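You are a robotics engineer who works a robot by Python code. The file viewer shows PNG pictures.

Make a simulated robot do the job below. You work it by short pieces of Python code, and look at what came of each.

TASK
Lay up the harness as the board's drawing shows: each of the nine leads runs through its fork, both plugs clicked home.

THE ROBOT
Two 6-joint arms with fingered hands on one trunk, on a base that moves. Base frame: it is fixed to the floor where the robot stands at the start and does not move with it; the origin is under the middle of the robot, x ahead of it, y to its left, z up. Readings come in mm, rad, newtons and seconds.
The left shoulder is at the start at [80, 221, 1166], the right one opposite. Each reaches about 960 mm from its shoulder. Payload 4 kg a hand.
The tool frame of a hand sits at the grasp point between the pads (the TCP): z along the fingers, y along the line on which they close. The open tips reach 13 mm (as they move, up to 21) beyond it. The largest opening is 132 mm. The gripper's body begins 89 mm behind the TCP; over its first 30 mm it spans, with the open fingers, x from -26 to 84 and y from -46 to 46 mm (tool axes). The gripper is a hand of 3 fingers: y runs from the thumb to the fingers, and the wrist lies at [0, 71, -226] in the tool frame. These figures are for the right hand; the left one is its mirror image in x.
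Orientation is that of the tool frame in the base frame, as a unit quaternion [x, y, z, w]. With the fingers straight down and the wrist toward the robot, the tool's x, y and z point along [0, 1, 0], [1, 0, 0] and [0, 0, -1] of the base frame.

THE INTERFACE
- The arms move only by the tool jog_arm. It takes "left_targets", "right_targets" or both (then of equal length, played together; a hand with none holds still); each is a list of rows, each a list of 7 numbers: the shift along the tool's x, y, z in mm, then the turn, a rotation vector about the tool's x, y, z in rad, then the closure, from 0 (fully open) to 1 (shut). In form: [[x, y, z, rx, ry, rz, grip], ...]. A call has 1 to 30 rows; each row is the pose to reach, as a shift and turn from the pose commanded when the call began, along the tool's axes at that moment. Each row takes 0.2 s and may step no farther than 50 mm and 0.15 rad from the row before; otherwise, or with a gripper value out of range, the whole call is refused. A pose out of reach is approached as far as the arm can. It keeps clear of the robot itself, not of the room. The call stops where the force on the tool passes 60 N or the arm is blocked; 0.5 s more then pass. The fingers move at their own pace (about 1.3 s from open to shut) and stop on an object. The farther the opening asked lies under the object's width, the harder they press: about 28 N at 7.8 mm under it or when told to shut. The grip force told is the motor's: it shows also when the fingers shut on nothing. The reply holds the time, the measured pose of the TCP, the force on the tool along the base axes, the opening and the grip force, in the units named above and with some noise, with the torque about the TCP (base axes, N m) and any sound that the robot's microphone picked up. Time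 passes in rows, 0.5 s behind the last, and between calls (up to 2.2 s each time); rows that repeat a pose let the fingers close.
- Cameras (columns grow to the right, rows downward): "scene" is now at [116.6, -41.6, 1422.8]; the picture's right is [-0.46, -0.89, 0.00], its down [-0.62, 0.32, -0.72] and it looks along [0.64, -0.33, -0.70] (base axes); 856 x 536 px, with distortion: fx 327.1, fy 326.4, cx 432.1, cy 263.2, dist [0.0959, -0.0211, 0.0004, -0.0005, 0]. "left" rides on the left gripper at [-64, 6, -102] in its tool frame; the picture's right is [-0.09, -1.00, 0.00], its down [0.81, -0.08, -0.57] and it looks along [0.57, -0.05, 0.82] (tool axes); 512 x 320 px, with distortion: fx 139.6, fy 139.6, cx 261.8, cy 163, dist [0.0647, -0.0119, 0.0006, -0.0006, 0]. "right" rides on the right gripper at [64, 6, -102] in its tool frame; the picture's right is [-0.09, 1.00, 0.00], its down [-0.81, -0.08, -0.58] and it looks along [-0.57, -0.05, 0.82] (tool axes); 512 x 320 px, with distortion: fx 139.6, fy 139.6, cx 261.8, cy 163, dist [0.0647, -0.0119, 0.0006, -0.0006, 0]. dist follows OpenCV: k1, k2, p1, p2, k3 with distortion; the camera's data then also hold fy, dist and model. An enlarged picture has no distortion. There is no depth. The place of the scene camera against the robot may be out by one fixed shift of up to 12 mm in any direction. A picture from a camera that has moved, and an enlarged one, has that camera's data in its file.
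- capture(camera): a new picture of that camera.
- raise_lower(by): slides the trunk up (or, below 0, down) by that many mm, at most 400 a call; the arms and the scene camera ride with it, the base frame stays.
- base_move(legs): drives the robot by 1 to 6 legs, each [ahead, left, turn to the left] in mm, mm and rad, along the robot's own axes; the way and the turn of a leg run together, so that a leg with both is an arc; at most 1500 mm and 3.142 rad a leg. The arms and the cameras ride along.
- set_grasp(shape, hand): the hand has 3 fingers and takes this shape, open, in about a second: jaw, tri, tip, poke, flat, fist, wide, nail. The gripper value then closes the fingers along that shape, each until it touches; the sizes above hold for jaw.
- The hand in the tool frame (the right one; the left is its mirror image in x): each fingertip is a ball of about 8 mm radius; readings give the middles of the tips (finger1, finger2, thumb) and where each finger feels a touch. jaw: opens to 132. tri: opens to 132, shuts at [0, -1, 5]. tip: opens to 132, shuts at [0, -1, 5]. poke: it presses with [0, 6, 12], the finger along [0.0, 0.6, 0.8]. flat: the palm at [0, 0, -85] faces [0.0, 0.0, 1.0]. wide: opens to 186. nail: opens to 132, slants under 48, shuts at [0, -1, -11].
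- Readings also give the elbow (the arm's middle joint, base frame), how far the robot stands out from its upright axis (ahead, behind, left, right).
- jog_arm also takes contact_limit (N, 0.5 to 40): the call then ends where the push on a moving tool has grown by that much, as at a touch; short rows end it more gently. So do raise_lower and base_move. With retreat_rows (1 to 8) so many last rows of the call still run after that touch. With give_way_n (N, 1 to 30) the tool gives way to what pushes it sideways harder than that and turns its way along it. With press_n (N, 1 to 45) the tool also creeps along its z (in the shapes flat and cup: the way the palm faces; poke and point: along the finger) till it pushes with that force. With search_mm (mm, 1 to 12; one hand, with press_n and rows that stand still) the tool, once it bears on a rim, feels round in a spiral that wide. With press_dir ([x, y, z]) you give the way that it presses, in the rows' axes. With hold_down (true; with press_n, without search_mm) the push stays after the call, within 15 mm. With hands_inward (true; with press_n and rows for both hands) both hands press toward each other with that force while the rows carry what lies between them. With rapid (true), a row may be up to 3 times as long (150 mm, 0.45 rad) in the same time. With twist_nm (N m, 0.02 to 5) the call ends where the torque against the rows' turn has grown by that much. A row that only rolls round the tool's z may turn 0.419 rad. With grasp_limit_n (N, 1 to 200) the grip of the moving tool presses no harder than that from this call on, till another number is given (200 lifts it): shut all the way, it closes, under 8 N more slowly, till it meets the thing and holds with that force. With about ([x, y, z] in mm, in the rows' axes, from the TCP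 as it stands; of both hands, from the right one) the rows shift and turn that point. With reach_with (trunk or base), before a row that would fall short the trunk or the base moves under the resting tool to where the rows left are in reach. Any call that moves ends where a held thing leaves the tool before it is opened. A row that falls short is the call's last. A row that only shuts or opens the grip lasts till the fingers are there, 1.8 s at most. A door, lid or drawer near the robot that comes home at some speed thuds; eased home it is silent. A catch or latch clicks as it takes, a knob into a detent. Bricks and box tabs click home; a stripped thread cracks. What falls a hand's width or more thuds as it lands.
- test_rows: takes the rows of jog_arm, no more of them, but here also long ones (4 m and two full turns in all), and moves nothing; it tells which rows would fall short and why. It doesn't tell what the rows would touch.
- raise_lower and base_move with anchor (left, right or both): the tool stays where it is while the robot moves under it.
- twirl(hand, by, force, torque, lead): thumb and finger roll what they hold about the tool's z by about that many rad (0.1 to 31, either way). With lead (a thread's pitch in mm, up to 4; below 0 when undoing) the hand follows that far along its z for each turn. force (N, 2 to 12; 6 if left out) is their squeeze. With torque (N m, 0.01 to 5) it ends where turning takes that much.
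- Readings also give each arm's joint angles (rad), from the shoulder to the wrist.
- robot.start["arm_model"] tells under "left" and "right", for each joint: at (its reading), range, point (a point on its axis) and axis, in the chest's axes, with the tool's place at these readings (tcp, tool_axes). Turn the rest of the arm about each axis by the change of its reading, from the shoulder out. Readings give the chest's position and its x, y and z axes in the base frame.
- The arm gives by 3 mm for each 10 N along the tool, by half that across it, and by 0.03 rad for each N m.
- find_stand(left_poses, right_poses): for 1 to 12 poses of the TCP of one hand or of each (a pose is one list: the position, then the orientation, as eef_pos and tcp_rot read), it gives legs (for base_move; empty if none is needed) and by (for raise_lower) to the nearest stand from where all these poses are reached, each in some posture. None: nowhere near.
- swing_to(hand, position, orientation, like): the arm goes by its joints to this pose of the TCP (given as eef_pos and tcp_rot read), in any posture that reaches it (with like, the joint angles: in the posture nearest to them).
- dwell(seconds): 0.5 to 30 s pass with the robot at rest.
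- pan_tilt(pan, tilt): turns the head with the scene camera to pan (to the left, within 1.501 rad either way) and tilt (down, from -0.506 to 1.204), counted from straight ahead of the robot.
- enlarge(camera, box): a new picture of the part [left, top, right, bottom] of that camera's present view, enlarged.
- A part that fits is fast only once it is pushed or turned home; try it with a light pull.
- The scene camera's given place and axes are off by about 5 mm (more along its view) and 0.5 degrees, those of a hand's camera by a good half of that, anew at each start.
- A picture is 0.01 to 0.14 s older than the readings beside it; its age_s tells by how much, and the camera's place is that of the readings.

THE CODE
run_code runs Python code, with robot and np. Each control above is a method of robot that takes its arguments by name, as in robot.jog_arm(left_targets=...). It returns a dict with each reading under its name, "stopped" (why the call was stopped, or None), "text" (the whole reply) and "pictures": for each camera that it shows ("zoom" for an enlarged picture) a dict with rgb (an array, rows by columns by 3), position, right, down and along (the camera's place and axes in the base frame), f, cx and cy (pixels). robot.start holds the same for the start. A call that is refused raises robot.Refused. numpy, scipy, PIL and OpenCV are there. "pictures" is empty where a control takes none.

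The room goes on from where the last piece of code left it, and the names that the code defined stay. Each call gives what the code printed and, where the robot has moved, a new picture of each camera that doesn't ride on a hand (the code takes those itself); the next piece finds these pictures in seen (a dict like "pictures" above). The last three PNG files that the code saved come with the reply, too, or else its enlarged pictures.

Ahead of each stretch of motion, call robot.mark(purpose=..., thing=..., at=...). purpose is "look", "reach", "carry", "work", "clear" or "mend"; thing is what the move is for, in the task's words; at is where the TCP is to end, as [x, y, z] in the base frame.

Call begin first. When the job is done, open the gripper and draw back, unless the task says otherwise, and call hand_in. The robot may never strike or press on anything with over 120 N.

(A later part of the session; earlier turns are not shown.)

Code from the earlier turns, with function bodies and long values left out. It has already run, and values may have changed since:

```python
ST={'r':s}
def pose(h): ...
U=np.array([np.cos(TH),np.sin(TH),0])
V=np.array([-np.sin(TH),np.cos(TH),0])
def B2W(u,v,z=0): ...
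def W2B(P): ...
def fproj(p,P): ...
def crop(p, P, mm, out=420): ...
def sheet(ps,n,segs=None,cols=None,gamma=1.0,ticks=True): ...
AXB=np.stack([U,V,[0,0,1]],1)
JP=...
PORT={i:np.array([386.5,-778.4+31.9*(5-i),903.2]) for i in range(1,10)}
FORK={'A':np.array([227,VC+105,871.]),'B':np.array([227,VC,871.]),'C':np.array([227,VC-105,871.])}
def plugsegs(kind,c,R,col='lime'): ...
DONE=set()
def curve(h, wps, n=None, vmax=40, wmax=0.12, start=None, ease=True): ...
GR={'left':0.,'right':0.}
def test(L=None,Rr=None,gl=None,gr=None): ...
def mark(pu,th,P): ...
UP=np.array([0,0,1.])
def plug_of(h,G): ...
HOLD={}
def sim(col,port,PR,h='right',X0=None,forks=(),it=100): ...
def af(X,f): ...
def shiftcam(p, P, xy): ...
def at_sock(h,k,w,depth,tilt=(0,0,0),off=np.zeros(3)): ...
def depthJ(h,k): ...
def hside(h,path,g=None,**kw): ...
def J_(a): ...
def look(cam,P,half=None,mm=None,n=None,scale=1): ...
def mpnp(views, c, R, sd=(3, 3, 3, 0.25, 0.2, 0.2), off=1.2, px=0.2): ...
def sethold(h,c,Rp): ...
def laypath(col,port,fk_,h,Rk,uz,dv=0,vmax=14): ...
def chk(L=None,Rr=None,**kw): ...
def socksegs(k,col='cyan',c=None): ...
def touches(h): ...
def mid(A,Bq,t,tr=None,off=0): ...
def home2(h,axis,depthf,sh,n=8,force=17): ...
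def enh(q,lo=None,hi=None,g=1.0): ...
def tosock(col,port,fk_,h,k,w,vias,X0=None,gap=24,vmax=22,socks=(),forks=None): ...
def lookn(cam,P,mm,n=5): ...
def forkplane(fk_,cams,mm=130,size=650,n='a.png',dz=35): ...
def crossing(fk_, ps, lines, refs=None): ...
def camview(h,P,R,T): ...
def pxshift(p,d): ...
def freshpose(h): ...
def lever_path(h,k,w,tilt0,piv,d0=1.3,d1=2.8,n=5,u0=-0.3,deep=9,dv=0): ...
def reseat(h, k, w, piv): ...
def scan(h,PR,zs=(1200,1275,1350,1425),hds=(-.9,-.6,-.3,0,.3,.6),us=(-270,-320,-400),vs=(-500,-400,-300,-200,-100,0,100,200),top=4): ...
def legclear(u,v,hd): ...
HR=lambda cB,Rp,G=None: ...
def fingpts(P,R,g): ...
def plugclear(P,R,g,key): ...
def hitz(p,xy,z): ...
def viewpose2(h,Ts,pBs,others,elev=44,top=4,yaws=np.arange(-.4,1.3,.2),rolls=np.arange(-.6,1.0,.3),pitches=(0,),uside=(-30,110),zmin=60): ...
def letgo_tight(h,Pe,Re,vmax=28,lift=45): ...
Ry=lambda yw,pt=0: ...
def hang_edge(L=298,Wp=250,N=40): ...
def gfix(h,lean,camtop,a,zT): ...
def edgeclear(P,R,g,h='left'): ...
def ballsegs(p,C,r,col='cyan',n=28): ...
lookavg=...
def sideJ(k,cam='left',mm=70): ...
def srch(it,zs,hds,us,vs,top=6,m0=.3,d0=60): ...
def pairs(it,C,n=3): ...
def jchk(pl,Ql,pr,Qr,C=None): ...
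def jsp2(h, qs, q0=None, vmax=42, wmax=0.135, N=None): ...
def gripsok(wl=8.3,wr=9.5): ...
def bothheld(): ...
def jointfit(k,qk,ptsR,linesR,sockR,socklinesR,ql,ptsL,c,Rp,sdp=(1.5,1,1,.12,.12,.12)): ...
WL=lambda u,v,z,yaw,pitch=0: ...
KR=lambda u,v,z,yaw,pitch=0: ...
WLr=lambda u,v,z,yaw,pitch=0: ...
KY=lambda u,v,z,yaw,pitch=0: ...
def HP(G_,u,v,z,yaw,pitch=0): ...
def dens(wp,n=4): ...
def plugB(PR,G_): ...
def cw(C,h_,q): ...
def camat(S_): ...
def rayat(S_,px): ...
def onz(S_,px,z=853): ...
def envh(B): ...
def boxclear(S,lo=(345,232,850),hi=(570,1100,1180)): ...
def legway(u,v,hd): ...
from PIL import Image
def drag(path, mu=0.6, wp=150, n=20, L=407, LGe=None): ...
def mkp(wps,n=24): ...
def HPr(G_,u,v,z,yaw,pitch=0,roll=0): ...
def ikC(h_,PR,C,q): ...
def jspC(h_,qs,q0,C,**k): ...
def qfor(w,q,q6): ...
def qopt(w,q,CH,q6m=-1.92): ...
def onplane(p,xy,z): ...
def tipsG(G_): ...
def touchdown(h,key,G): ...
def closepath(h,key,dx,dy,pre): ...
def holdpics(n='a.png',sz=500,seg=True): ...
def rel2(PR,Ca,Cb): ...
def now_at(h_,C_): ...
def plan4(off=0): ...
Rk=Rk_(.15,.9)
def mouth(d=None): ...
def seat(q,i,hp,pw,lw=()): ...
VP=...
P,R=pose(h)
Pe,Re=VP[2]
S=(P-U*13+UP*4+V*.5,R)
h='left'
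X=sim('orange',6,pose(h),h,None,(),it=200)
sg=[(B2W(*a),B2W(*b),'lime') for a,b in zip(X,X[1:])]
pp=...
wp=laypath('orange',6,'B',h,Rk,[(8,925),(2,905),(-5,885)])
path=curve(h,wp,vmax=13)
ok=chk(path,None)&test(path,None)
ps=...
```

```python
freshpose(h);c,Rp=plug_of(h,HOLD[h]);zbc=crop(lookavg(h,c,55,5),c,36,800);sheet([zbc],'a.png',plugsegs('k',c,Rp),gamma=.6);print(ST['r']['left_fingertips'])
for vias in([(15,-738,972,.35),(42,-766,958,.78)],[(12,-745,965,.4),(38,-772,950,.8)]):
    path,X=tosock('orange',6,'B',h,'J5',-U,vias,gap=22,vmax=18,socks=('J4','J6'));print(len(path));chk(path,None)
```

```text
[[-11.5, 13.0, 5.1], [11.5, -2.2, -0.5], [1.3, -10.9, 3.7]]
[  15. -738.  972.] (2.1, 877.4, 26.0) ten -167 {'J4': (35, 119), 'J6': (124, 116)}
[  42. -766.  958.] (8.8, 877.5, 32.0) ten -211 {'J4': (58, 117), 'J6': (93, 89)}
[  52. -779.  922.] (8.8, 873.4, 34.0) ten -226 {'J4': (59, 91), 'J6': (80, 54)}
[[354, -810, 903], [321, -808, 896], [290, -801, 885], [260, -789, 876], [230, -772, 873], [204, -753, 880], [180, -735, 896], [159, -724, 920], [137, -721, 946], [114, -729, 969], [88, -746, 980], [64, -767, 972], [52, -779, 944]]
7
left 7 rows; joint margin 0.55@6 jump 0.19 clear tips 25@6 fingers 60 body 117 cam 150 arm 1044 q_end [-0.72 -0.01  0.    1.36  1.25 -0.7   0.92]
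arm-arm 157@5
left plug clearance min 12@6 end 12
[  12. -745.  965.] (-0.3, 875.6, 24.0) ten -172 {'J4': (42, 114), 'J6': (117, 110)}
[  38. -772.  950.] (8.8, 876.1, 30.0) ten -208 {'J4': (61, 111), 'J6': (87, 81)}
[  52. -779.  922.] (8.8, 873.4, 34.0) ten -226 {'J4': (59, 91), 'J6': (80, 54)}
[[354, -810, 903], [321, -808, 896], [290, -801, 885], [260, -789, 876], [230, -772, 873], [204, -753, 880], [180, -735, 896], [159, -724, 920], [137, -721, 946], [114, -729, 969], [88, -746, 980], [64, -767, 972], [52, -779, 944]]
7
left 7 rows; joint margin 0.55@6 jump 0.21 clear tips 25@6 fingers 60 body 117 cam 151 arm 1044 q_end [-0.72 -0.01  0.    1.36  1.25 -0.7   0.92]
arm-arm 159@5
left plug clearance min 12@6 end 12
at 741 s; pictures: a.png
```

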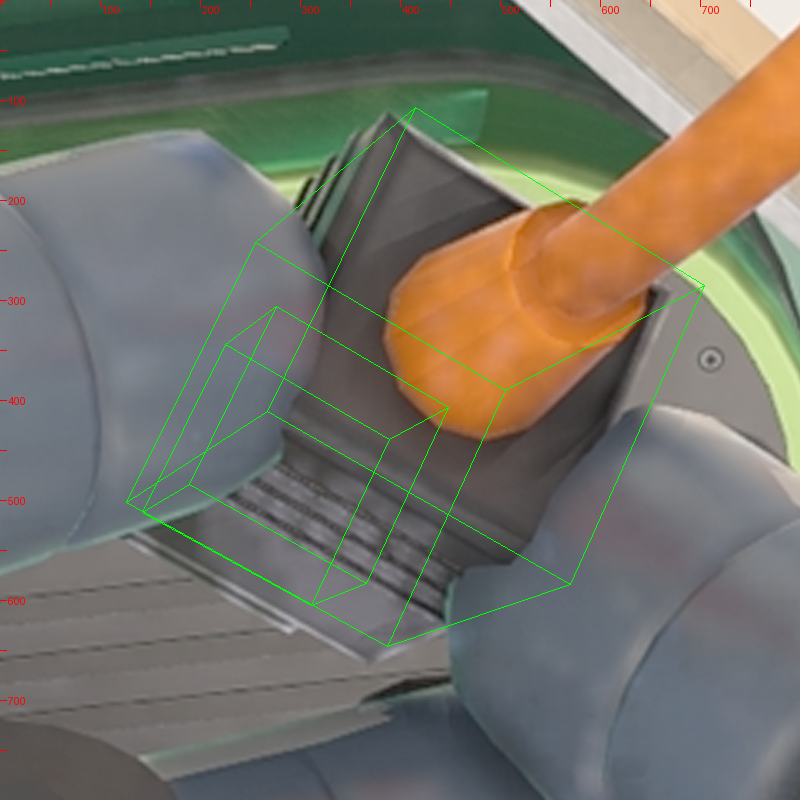

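```python
pk=[((-10,-7.25,-7.25),(383,118)),((11,7.25,7.25),(373,662)),((19.8,5,5),(292,633))]
lk=[((11,-7.25,7.25),(11,7.25,7.25),[(155,537),(260,597)]),((19.8,-5,5),(19.8,5,5),[(130,541)]),((-10,-7.25,7.25),(-10,7.25,7.25),[(290,433),(505,559)]),((-10,7.25,-7.25),(-10,7.25,7.25),[(666,298),(622,405)]),((-10,-7.25,-7.25),(-10,7.25,-7.25),[(530,211)]),((-10,7.25,7.25),(11,7.25,7.25),[(440,630)]),((-10,-7.25,-7.25),(-10,-7.25,7.25),[(322,245)])]
cK,RK=mpnp([(zbc,pk,lk)],c,Rp,sd=(1.2,2,2,.15,.15,.2));sethold(h,cK,RK);touches(h)
path,X=tosock('orange',6,'B',h,'J5',-U,[(14,-741,970,.38),(41,-769,954,.8)],gap=20,vmax=14,socks=('J4','J6'));ok=chk(path,None)&test(path,None);print(len(path))
if ok:
    mark('carry','orange lead, black plug to J5',path[-1][0]);r=hside(h,path);print(freshpose(h),depthJ(h,'J5'));print(freshpose('right'))
    ps=forkplane('B',('scene','right'),mm=130,size=650)
    ql,qk=sideJ('J5','right')
```

```text
pnp d [ 1.  -0.4  0.4] [0.011, -0.048, 0.023] off [] sd [0.74 0.21 0.26 0.02 0.01 0.01] res [ 0.1 -0.  -0.1 -0.   0.1 -0.1 -0.2 -0.1  0.  -0.1  0.   0.1 -0.1  0.2 -0.1  0. ]
tips [[-4.6, -13.1, 3.6], [2.9, 11.0, 16.1], [-3.6, 14.0, 4.0]]
left contacts on plug [[-5.0, -8.4, 4.3], [-4.8, 7.9, 4.6]]
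[  14. -741.  970.] (3.0, 876.6, 26.0) ten -164 {'J4': (37, 117), 'J6': (122, 114)}
[  41. -769.  954.] (8.8, 876.3, 31.0) ten -209 {'J4': (60, 114), 'J6': (90, 85)}
[  52. -779.  920.] (8.8, 873.3, 34.0) ten -227 {'J4': (59, 89), 'J6': (80, 52)}
[[354, -810, 903], [321, -808, 896], [290, -801, 885], [260, -789, 876], [230, -772, 873], [204, -753, 879], [180, -735, 895], [158, -723, 919], [137, -721, 945], [113, -729, 968], [87, -746, 979], [64, -767, 970], [52, -779, 942]]
left 9 rows; joint margin 0.51@8 jump 0.18 clear tips 18@8 fingers 58 body 112 cam 148 arm 1037 q_end [-0.74 -0.02  0.    1.34  1.32 -0.66  0.81]
arm-arm 157@6
left plug clearance min 10@8 end 10
test: every row is in reach
9
t 742.9 stopped  ['left_touch: [[-8.7, 8.1, 3.3], -, [-2.0, -4.7, 3.2]]', 'stops so far: 1']
  left [  43.  -782.3  926.3] F(uvz) [ 0.4  0.4 -0.5] w 6.4 g 22.0 miss [0.5 0.2 1.9] 0.006
[-0.6 -1.1 -0. ] [  0.2   1.  -12.7]
[ 0.4 -0.5  0.5]
register right [-1.6  0.7 -0.5] score 0.57 226
at 743 s; pictures: scene, a.png, b.png
```

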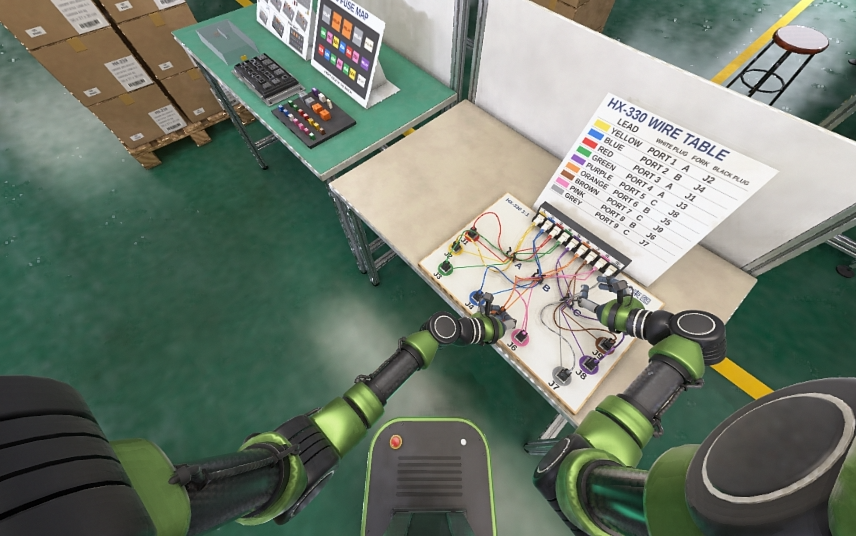

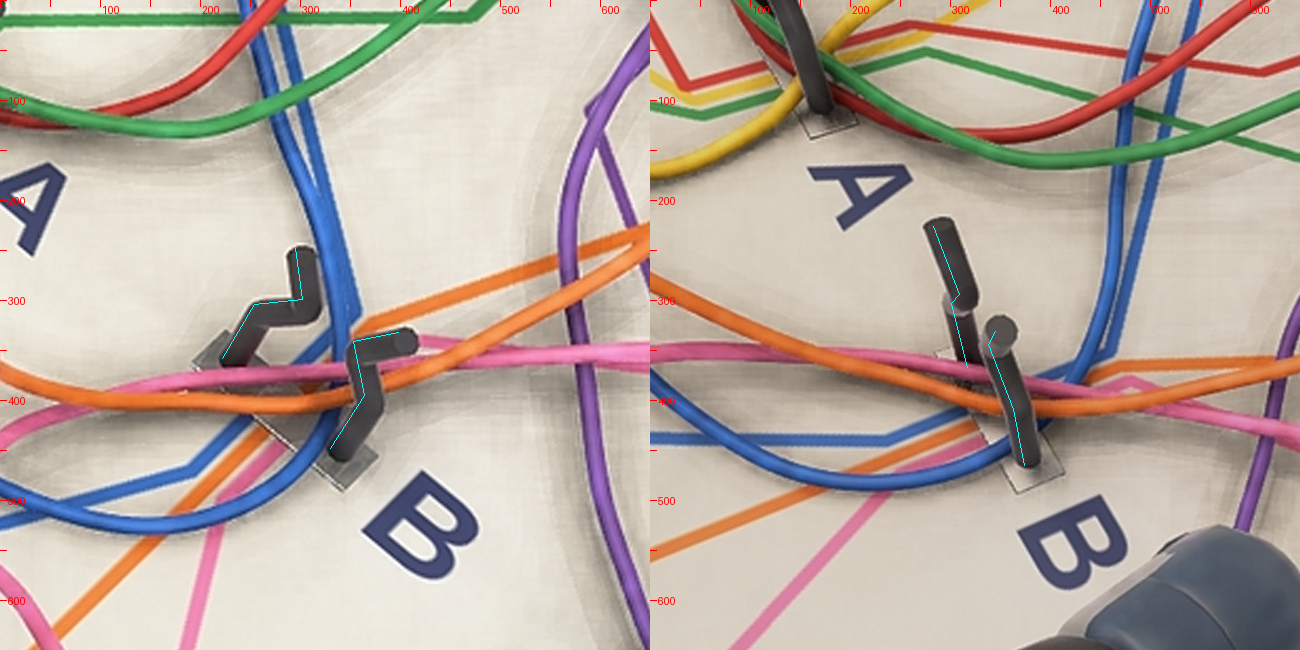

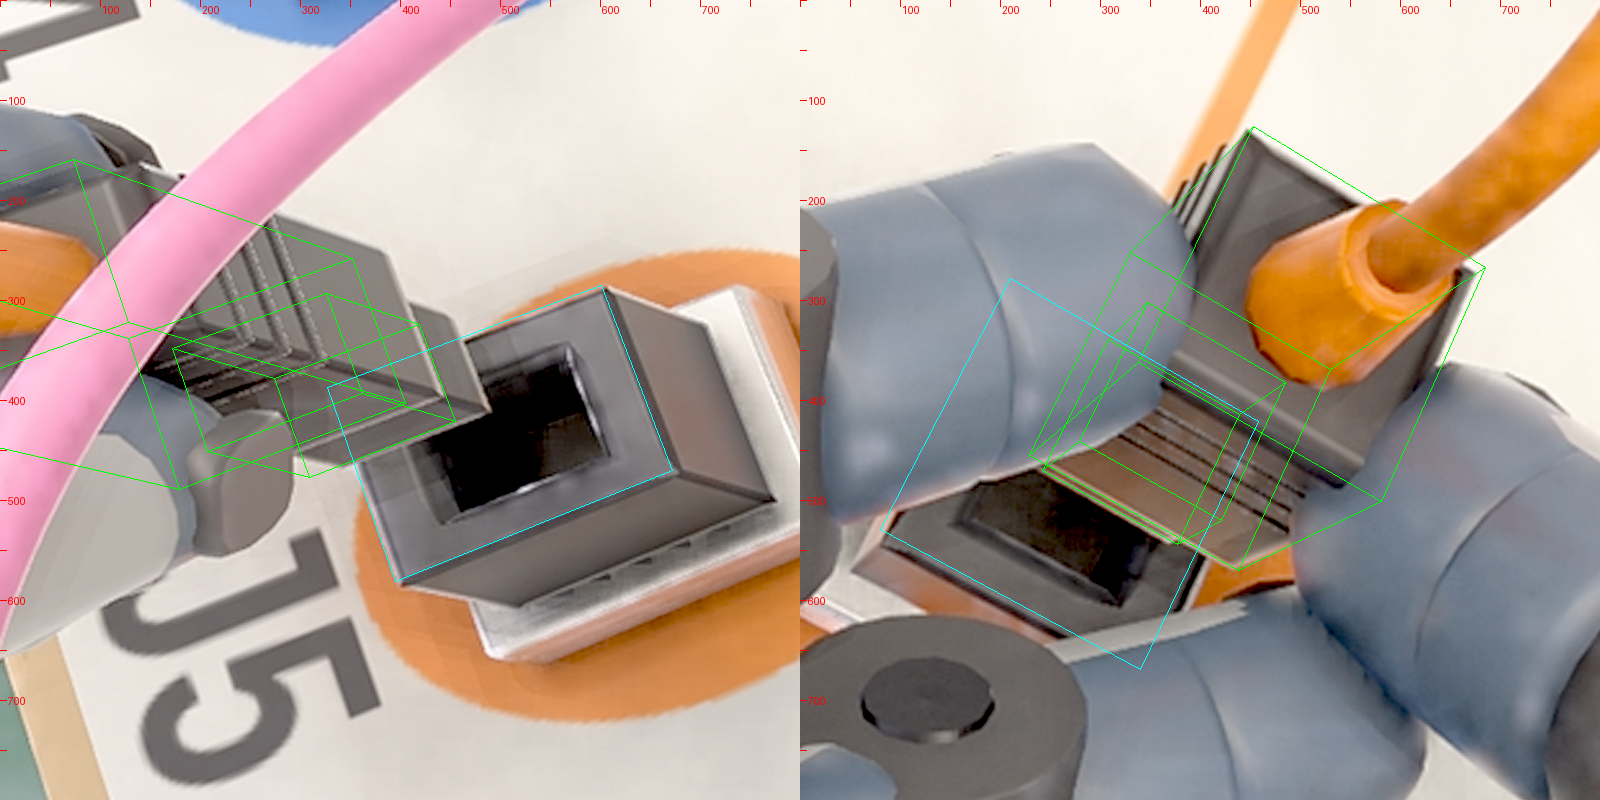

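```python
c,Rp=plug_of(h,HOLD[h]);cs=B2W(*JP['J5'])
def nearM(p,cands,xy,f): return min(cands,key=lambda m_:np.linalg.norm(fproj(p,f(np.array(m_,float)))[0]-xy))
SC=[(a*10.3,b_*10.3,0) for a in(1,-1) for b_ in(1,-1)];fS=lambda m_:cs+AXB@m_;fP=lambda m_:c+Rp@m_
s1,s2,s3,s0=[nearM(qk,SC,xy,fS) for xy in((84,531),(341,668),(459,422),(210,279))]
BF=[(11,a*7.25,b_*7.25) for a in(1,-1) for b_ in(1,-1)];NT=[(19.8,a*5,b_*5) for a in(1,-1) for b_ in(1,-1)]
ptsL=[(nearM(ql,BF,(353,258),fP),(387,250)),(nearM(ql,BF,(404,403),fP),(443,397)),(nearM(ql,NT,(421,323),fP),(455,317)),(nearM(ql,NT,(454,421),fP),(490,411)),(nearM(ql,NT,(309,477),fP),(339,468))];print(ptsL,s0,s1,s2,s3)
ptsR=[((-10,-7.25,-7.25),(443,134)),((11,7.25,7.25),(437,568))]
linesR=[((11,-7.25,7.25),(11,7.25,7.25),[(245,470),(340,519)]),((-10,-7.25,7.25),(-10,7.25,7.25),[(366,381),(540,483)]),((-10,7.25,-7.25),(-10,7.25,7.25),[(673,278),(640,362)]),((-10,-7.25,-7.25),(-10,-7.25,7.25),[(392,238)]),((-10,7.25,7.25),(11,7.25,7.25),[(488,543)])]
cK,RK,dS=jointfit('J5',qk,ptsR,linesR,[(s1,(80,541))],[(s1,s2,[(170,588),(262,636)]),(s2,s3,[(386,606),(402,568)])],ql,ptsL,c,Rp)
ql2=dict(ql);ql2['position']=ql['position']+dS
sheet([enh(ql2,g=.5),enh(qk,g=.5)],'b.png',plugsegs('k',cK,RK)+socksegs('J5',c=cs+dS))
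```

```text
[((11, -7.25, -7.25), (387, 250)), ((11, 7.25, -7.25), (443, 397)), ((19.8, -5, -5), (455, 317)), ((19.8, 5, -5), (490, 411)), ((19.8, 5, 5), (339, 468))] (10.3, 10.3, 0) (-10.3, 10.3, 0) (-10.3, -10.3, 0) (10.3, -10.3, 0)
plug [-0.2 -0.2  0.1] [-0.012, -0.011, -0.012] socket off [-1.2 -0.4  2.2] res [ 0.1 -0.1 -0.1  0.1  0.2  0.1 -0.1  0.1 -0.1 -0.3  0.2  0.   0.2  0.1 -0.1 -0.1  0.1 -0.  -0.1  0.1 -0.1 -0.  -0.1  0.1 -0.   0.1  0.3  0.1]
nose from mouth [ 0.7 -0.1 10.8] tilt [-0.015, -0.014, -0.009]
at 743 s; pictures: b.png
```

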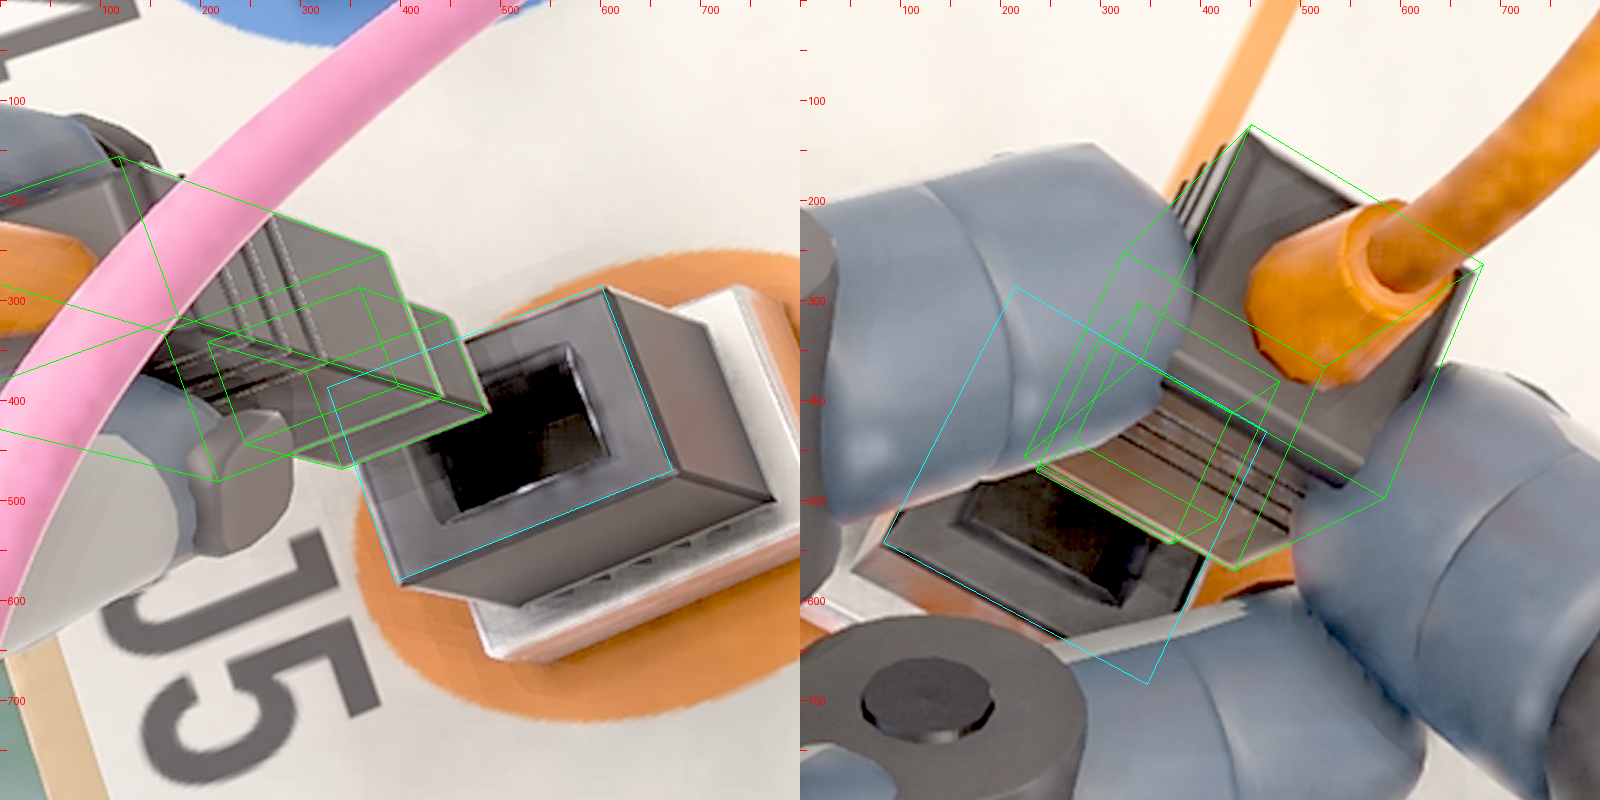

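```python
sethold(h,cK,RK)
depthf=lambda:(depthJ(h,'J5')+AXB.T@dS).round(1)
path=curve(h,[at_sock(h,'J5',-U,-3,off=dS)],vmax=4,wmax=.03)+[at_sock(h,'J5',-U,d,off=dS) for d in np.arange(-2,11.5,1.0)]
mark('work','orange black plug into J5',path[-1][0]);r=hside(h,path,contact_limit=5);print(freshpose(h),depthf());touches(h)
ql,qk=sideJ('J5','right')
```

```text
tips [[-4.2, -13.0, 3.4], [3.2, 11.1, 16.1], [-3.5, 14.1, 4.1]]
t 745.8 stopped stopped in row 12 (left hand): the force on the tool changed by as much as  ['left_touch: [[-9.1, 8.0, 3.7], -, [-2.6, -5.6, 2.6]]', 'stops so far: 1']
  left [  42.3 -782.2  912.3] F(uvz) [-0.2  0.1 -1.4] w 6.5 g 22.3 miss [1.  0.8 7.9] 0.007
[-0.7  0.1 -2.6] [-0.3 -1.1  5.6]
left contacts on plug [[-5.0, -7.4, 4.2], [-5.3, 7.7, 4.4]]
register right [-2.1  0.9 -0.6] score 0.54 166
at 746 s; pictures: scene, b.png
```

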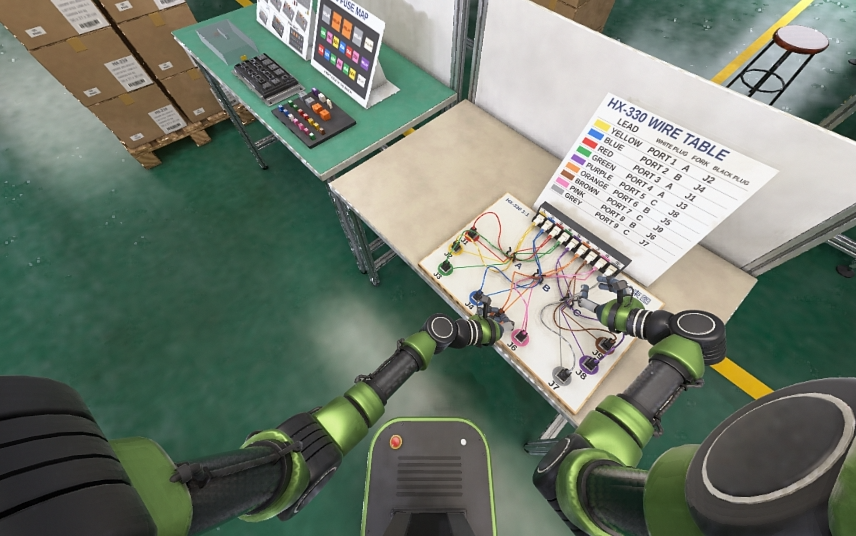

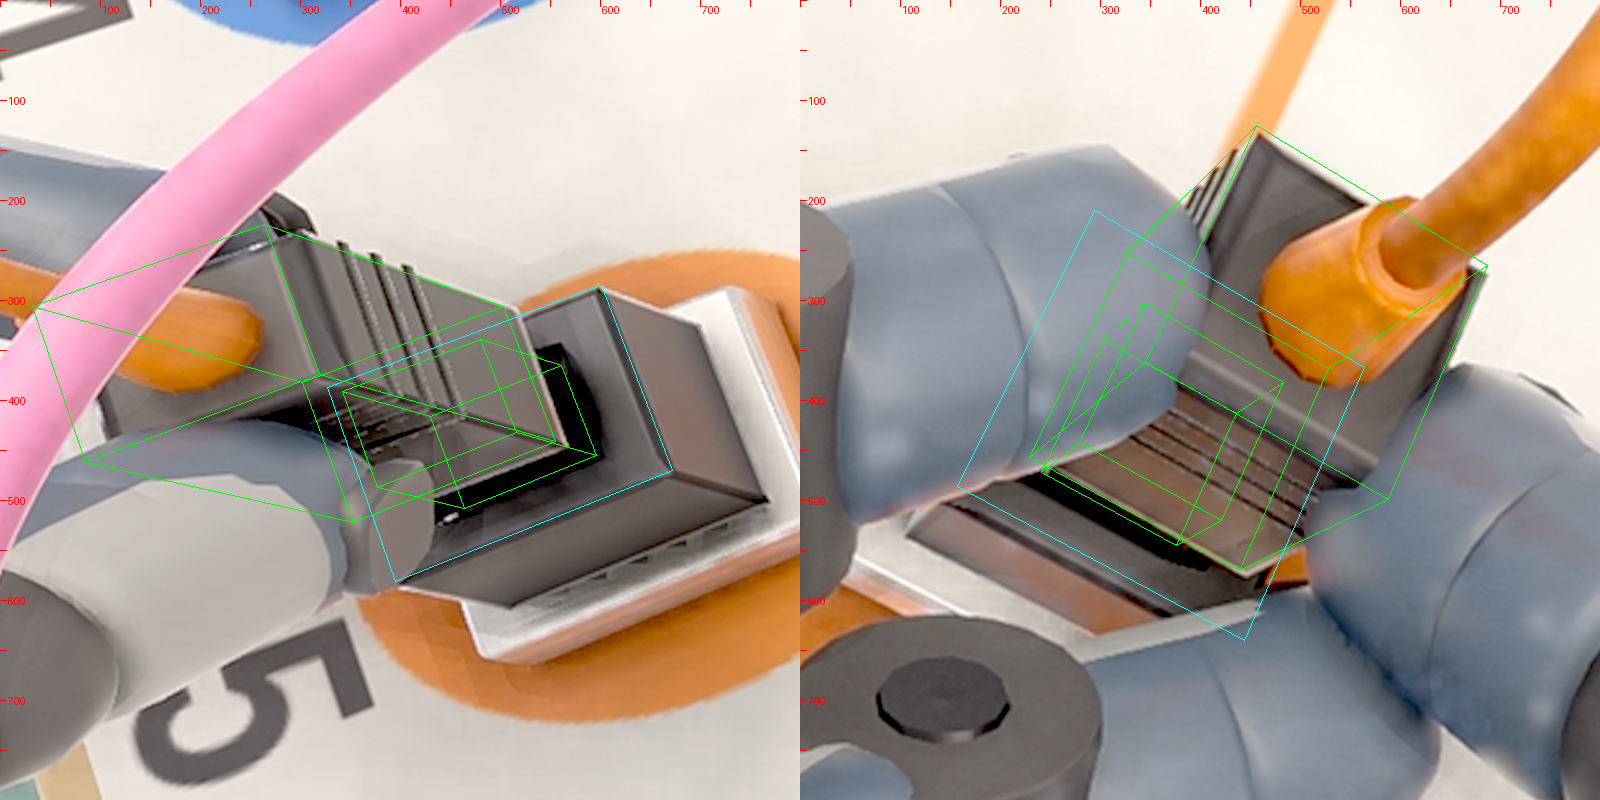

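```python
mark('work','orange black plug: press home in J5',pose(h)[0]-UP*5)
okJ=home2(h,-UP,depthf,U*1.5,force=18);print(okJ,freshpose(h),depthf());touches(h)
ql,qk=sideJ('J5','right')
```

```text
t 747.6 stopped  ['left_mean force: [-4.69, 0.5, 12.32]', 'left_touch: [[-9.2, 8.1, 3.3], -, [-1.7, -6.1, 3.5]]', 'heard: snap', 'stops so far: 1']
  left [  42.  -782.4  902.5] F(uvz) [-6.5  0.9 15.6] w 7.8 g 21.8 miss [-1.1 -0.3 -7.2] 0.014
depth [-1.  -0.8 12.7]
t 748.7 stopped  ['left_mean force: [-1.93, 0.22, -5.11]', 'left_touch: [[-8.6, 7.3, 4.4], -, [-1.5, -5.2, 2.8]]', 'stops so far: 1']
  left [  43.2 -782.2  905.4] F(uvz) [-1.3 -0.2 -6.4] w 7.4 g 22.1 miss [ 1.2  0.2 -9.4] 0.018
pull 5.1 N depth [-1.8 -0.9 10. ]
True [ 0.5  1.1 -0. ] [-2.3 -2.  10.1]
left contacts on plug [[-4.4, -6.6, 3.8], [-4.3, 7.9, 5.0]]
register right [-2.   0.8 -0.6] score 0.57 126
at 749 s; pictures: scene, b.png
```

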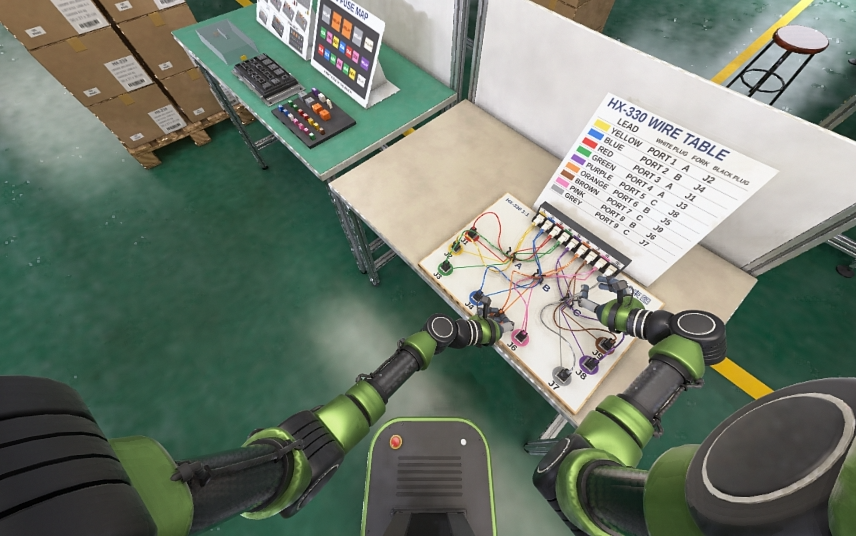

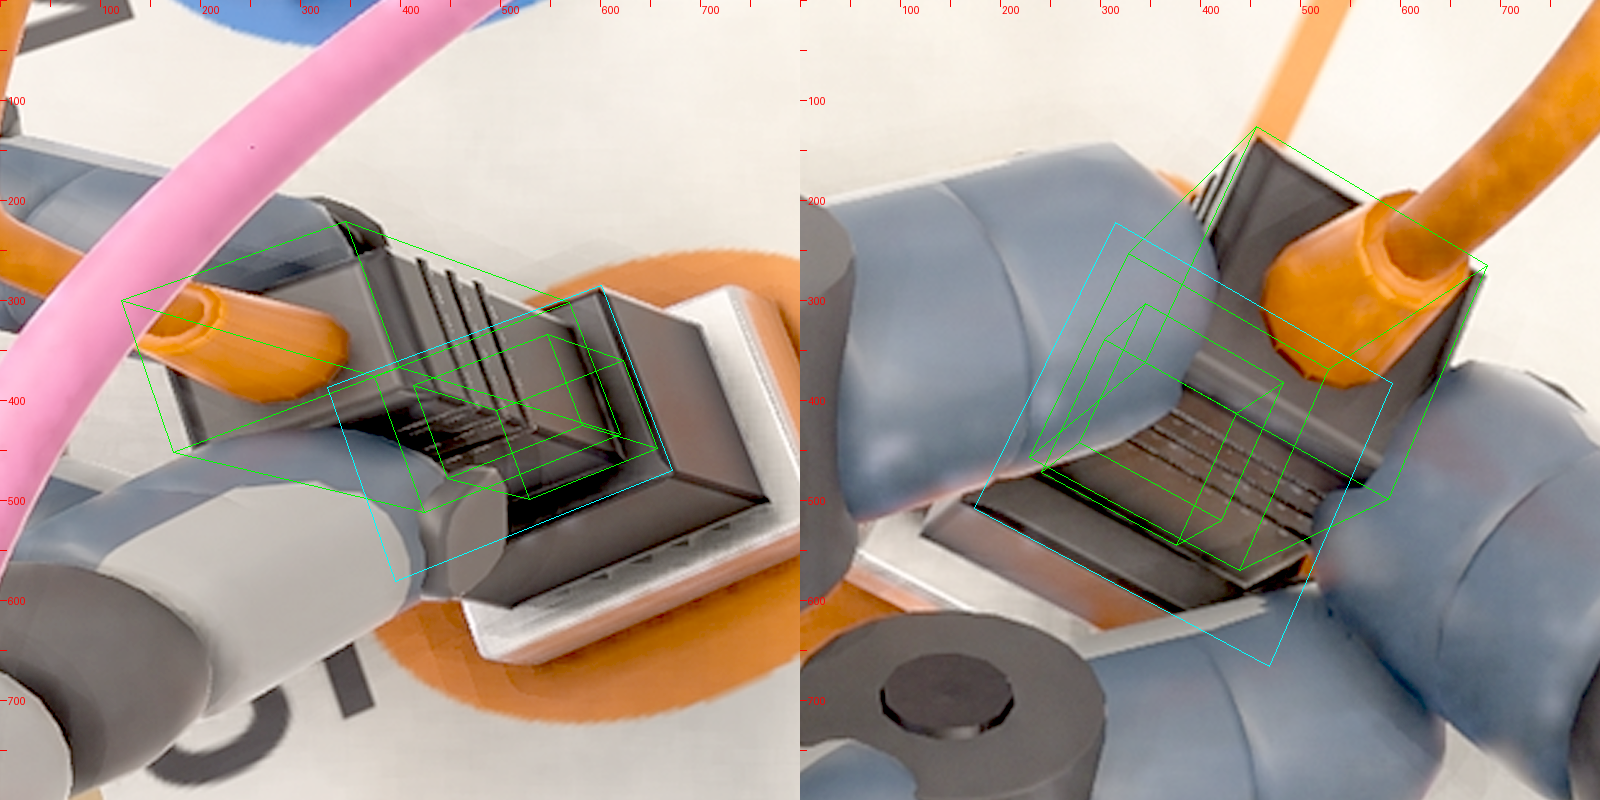

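```python
DONE.add('J5');P,R=pose(h);P=P-UP*3.3
Pe=B2W(-95,-745,1030);S=(P-R[:,2]*8+UP*1,R)
path=[(P,R),(P,R),S]+curve(h,[(P-R[:,2]*36+UP*5,R),(Pe,R)],vmax=26,start=S);HOLD.pop(h,None)
g=[.93,.86,.835,.835,.82]+list(np.linspace(.75,0,len(path)-5));print(len(path),[W2B(p[0]).round().tolist() for p in path],np.round(g,2))
GR[h]=.83;ok=chk(path,None)&test(path,None)
if ok:
    mark('clear','orange lead, black plug',Pe);r=hside(h,path,g);print(freshpose(h))
    zs=lookavg('scene',B2W(210,-780,890),760,3);sheet([zs],'a.png')
    zl=look('left',B2W(200,-750,890),mm=620);Image.fromarray(zl['rgb']).resize((1280,800),Image.LANCZOS).save('b.png')
```

```text
11 [[44.0, -781.0, 902.0], [44.0, -781.0, 902.0], [38.0, -781.0, 908.0], [30.0, -782.0, 918.0], [18.0, -783.0, 931.0], [2.0, -782.0, 947.0], [-17.0, -778.0, 965.0], [-38.0, -771.0, 983.0], [-59.0, -762.0, 1001.0], [-79.0, -753.0, 1017.0], [-95.0, -745.0, 1030.0]] [0.93 0.86 0.84 0.84 0.82 0.75 0.6  0.45 0.3  0.15 0.  ]
left 11 rows; joint margin 0.51@0 jump 0.11 clear tips -44@0 fingers 35 body 89 cam 125 arm 1017 q_end [-0.5  -0.42  0.    2.    1.16 -0.97  1.02]
arm-arm 173@0
test: every row is in reach
t 751.9 stopped  ['stops so far: 1']
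  left [ -96.1 -746.3 1033.7] F(uvz) [-1.1 -0.3  0.1] w 128.9 g 0.1 miss [-1.1 -1.3  3.7] 0.005
[ 0.4  0.4 -1. ]
at 752 s; pictures: scene, a.png, b.png
```

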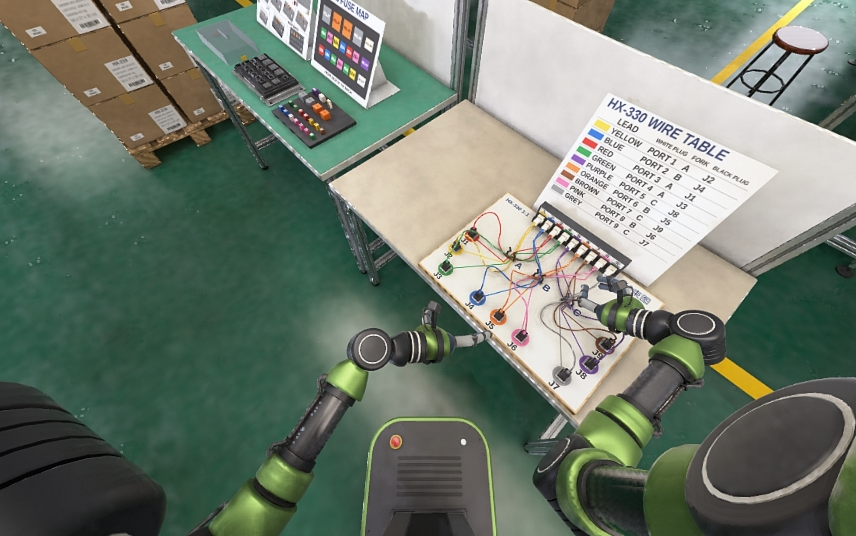

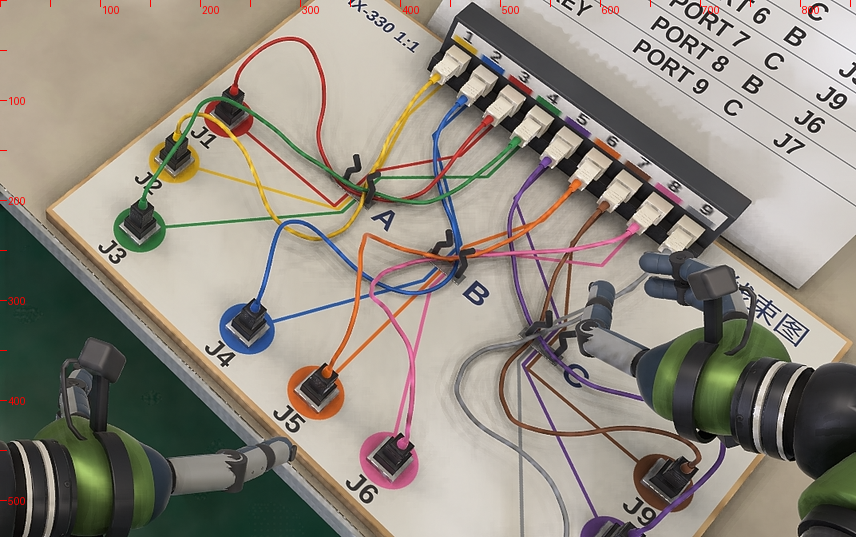

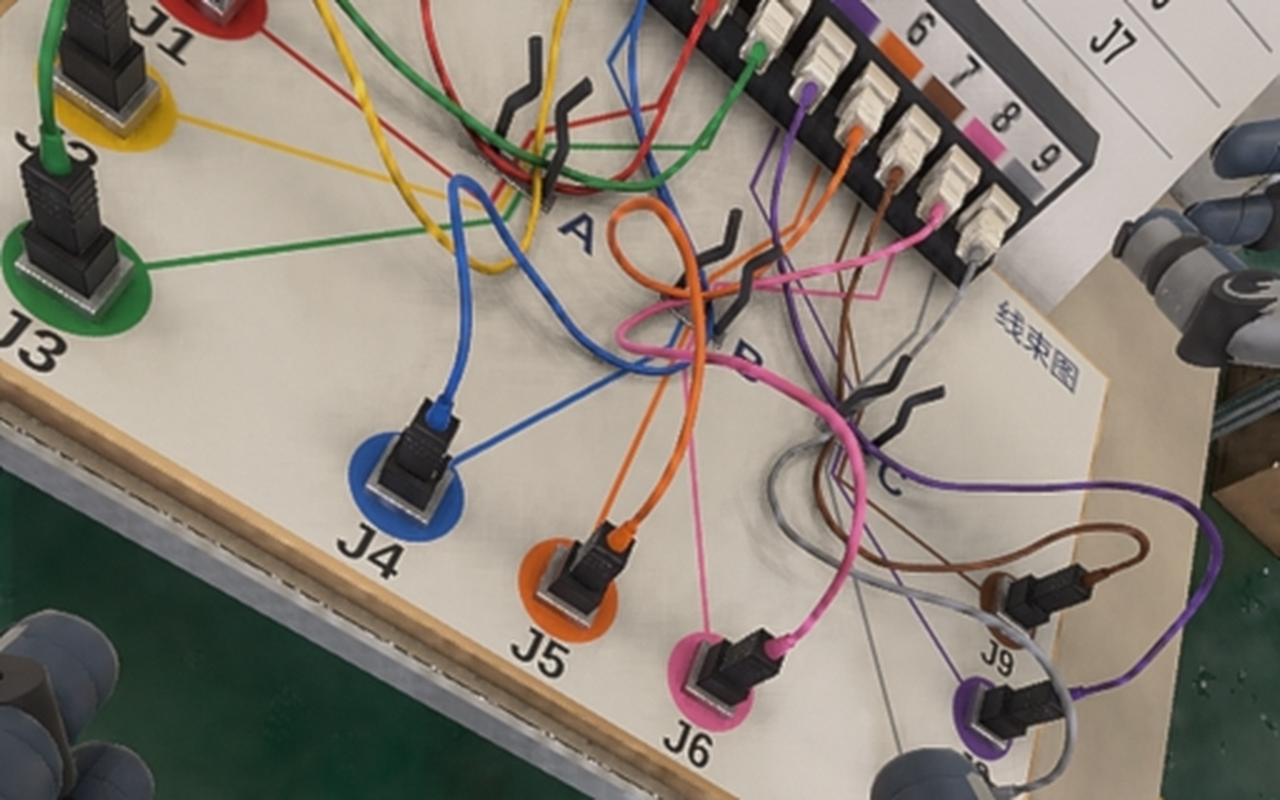

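```python
for f_,n_ in(('A','a.png'),('B','b.png'),('C','c.png')):
    PB=B2W(FORK[f_][0],FORK[f_][1],893);ps=[crop(lookavg(cm,PB,140,4),PB,95,620) for cm in('scene','left','right')];sheet(ps,n_,None,gamma=.85)
```

```text
at 752 s; pictures: a.png, b.png, c.png
```

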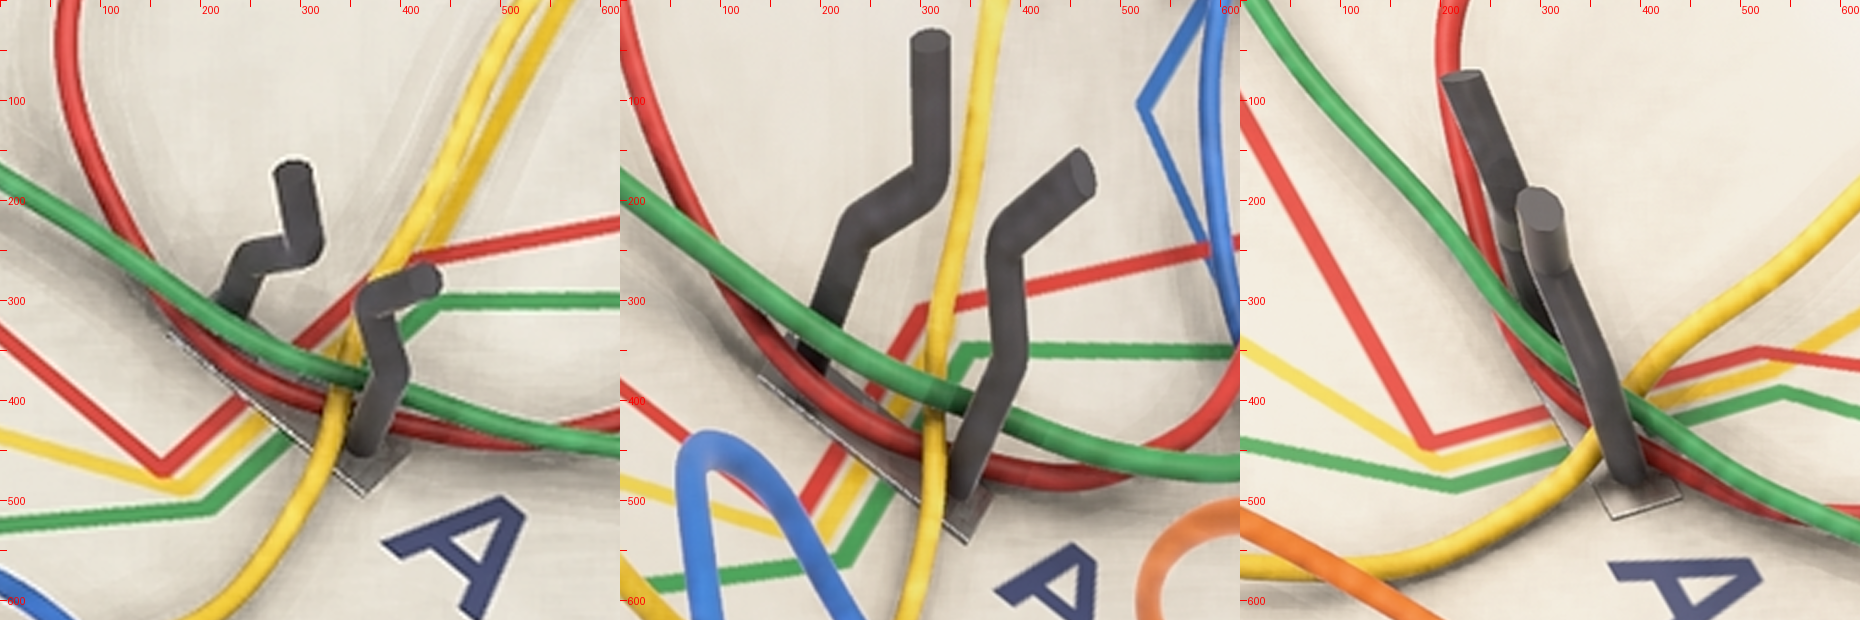

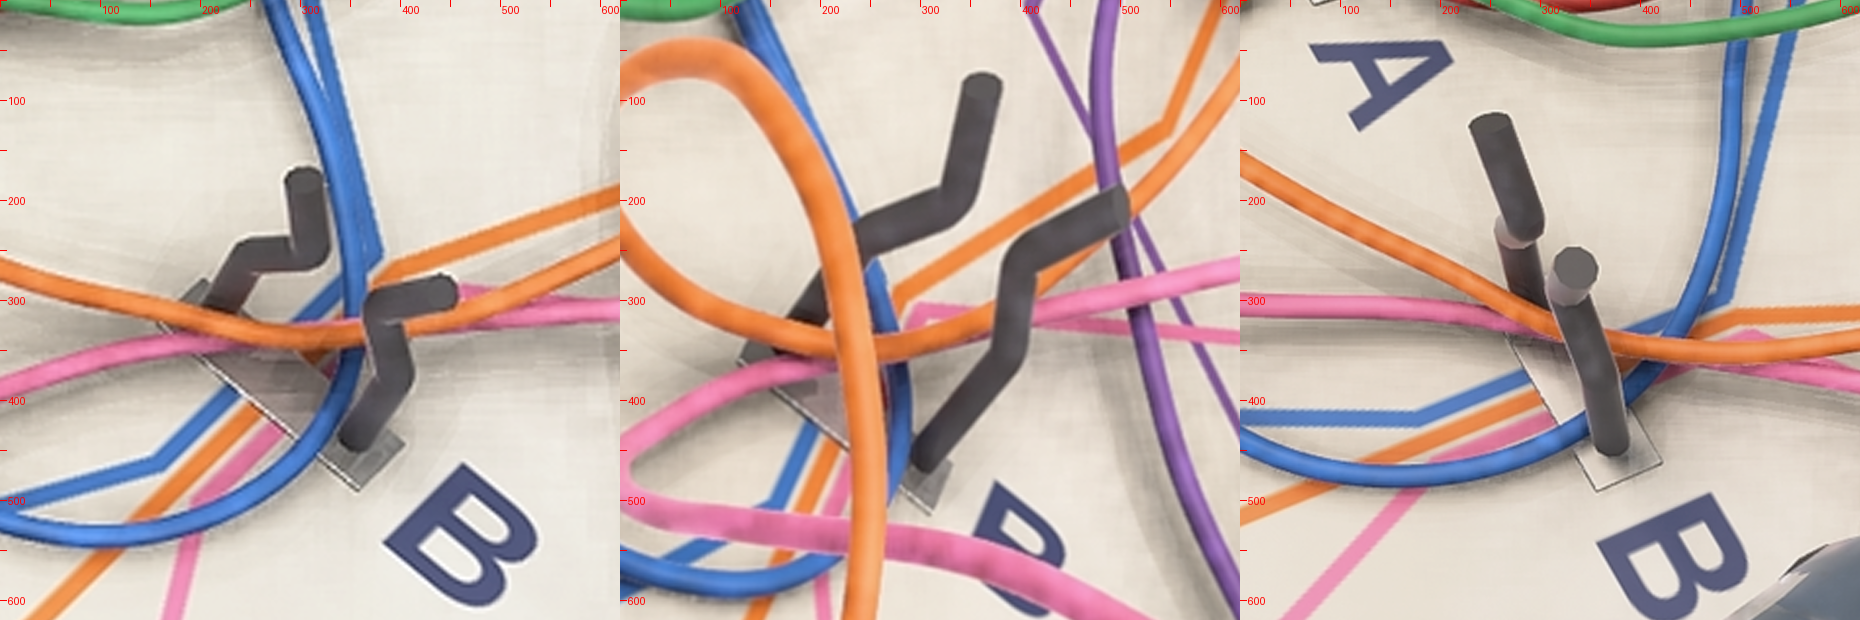

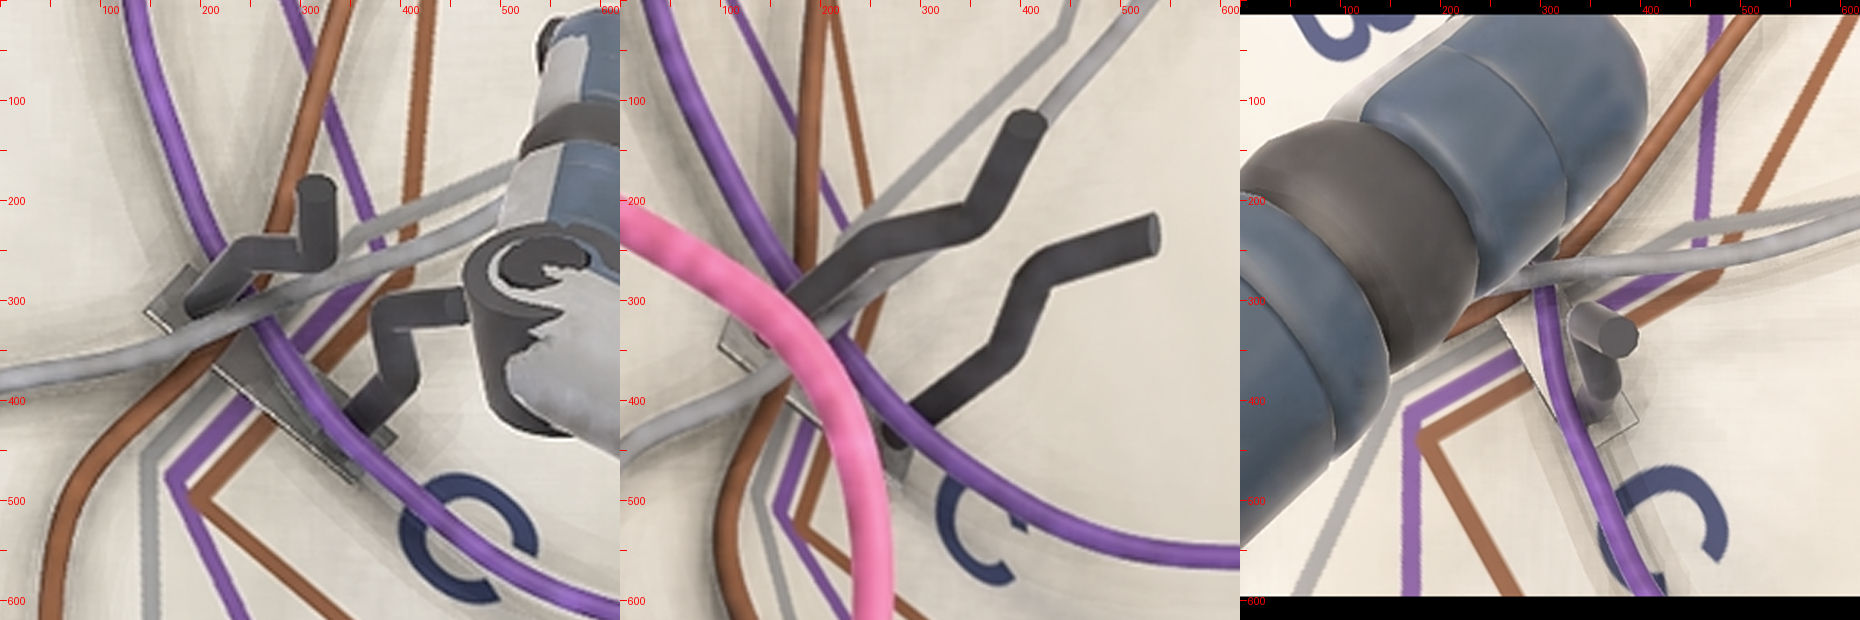

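```python
ps=[];sg=[]
for k in['J%d'%i for i in range(1,10)]:
    cs=B2W(*JP[k])+UP*6;ps.append(enh(crop(lookavg('left',cs,90,3),cs,52,330),g=.5))
sheet(ps,'a.png',None,cols=5,ticks=False)
ps=[]
for i in(2,5,8):
    cs=B2W(*PORT[i])-U*8;ps.append(crop(lookavg('right',cs,150,4),cs,125,620))
sheet(ps,'b.png',None,gamma=1.4,ticks=False)
ps=[]
for i in(2,5,8):
    cs=B2W(*PORT[i])-U*8;ps.append(crop(lookavg('scene',cs,150,4),cs,115,620))
sheet(ps,'c.png',None,gamma=1.4,ticks=False)
```

```text
at 752 s; pictures: a.png, b.png, c.png
```

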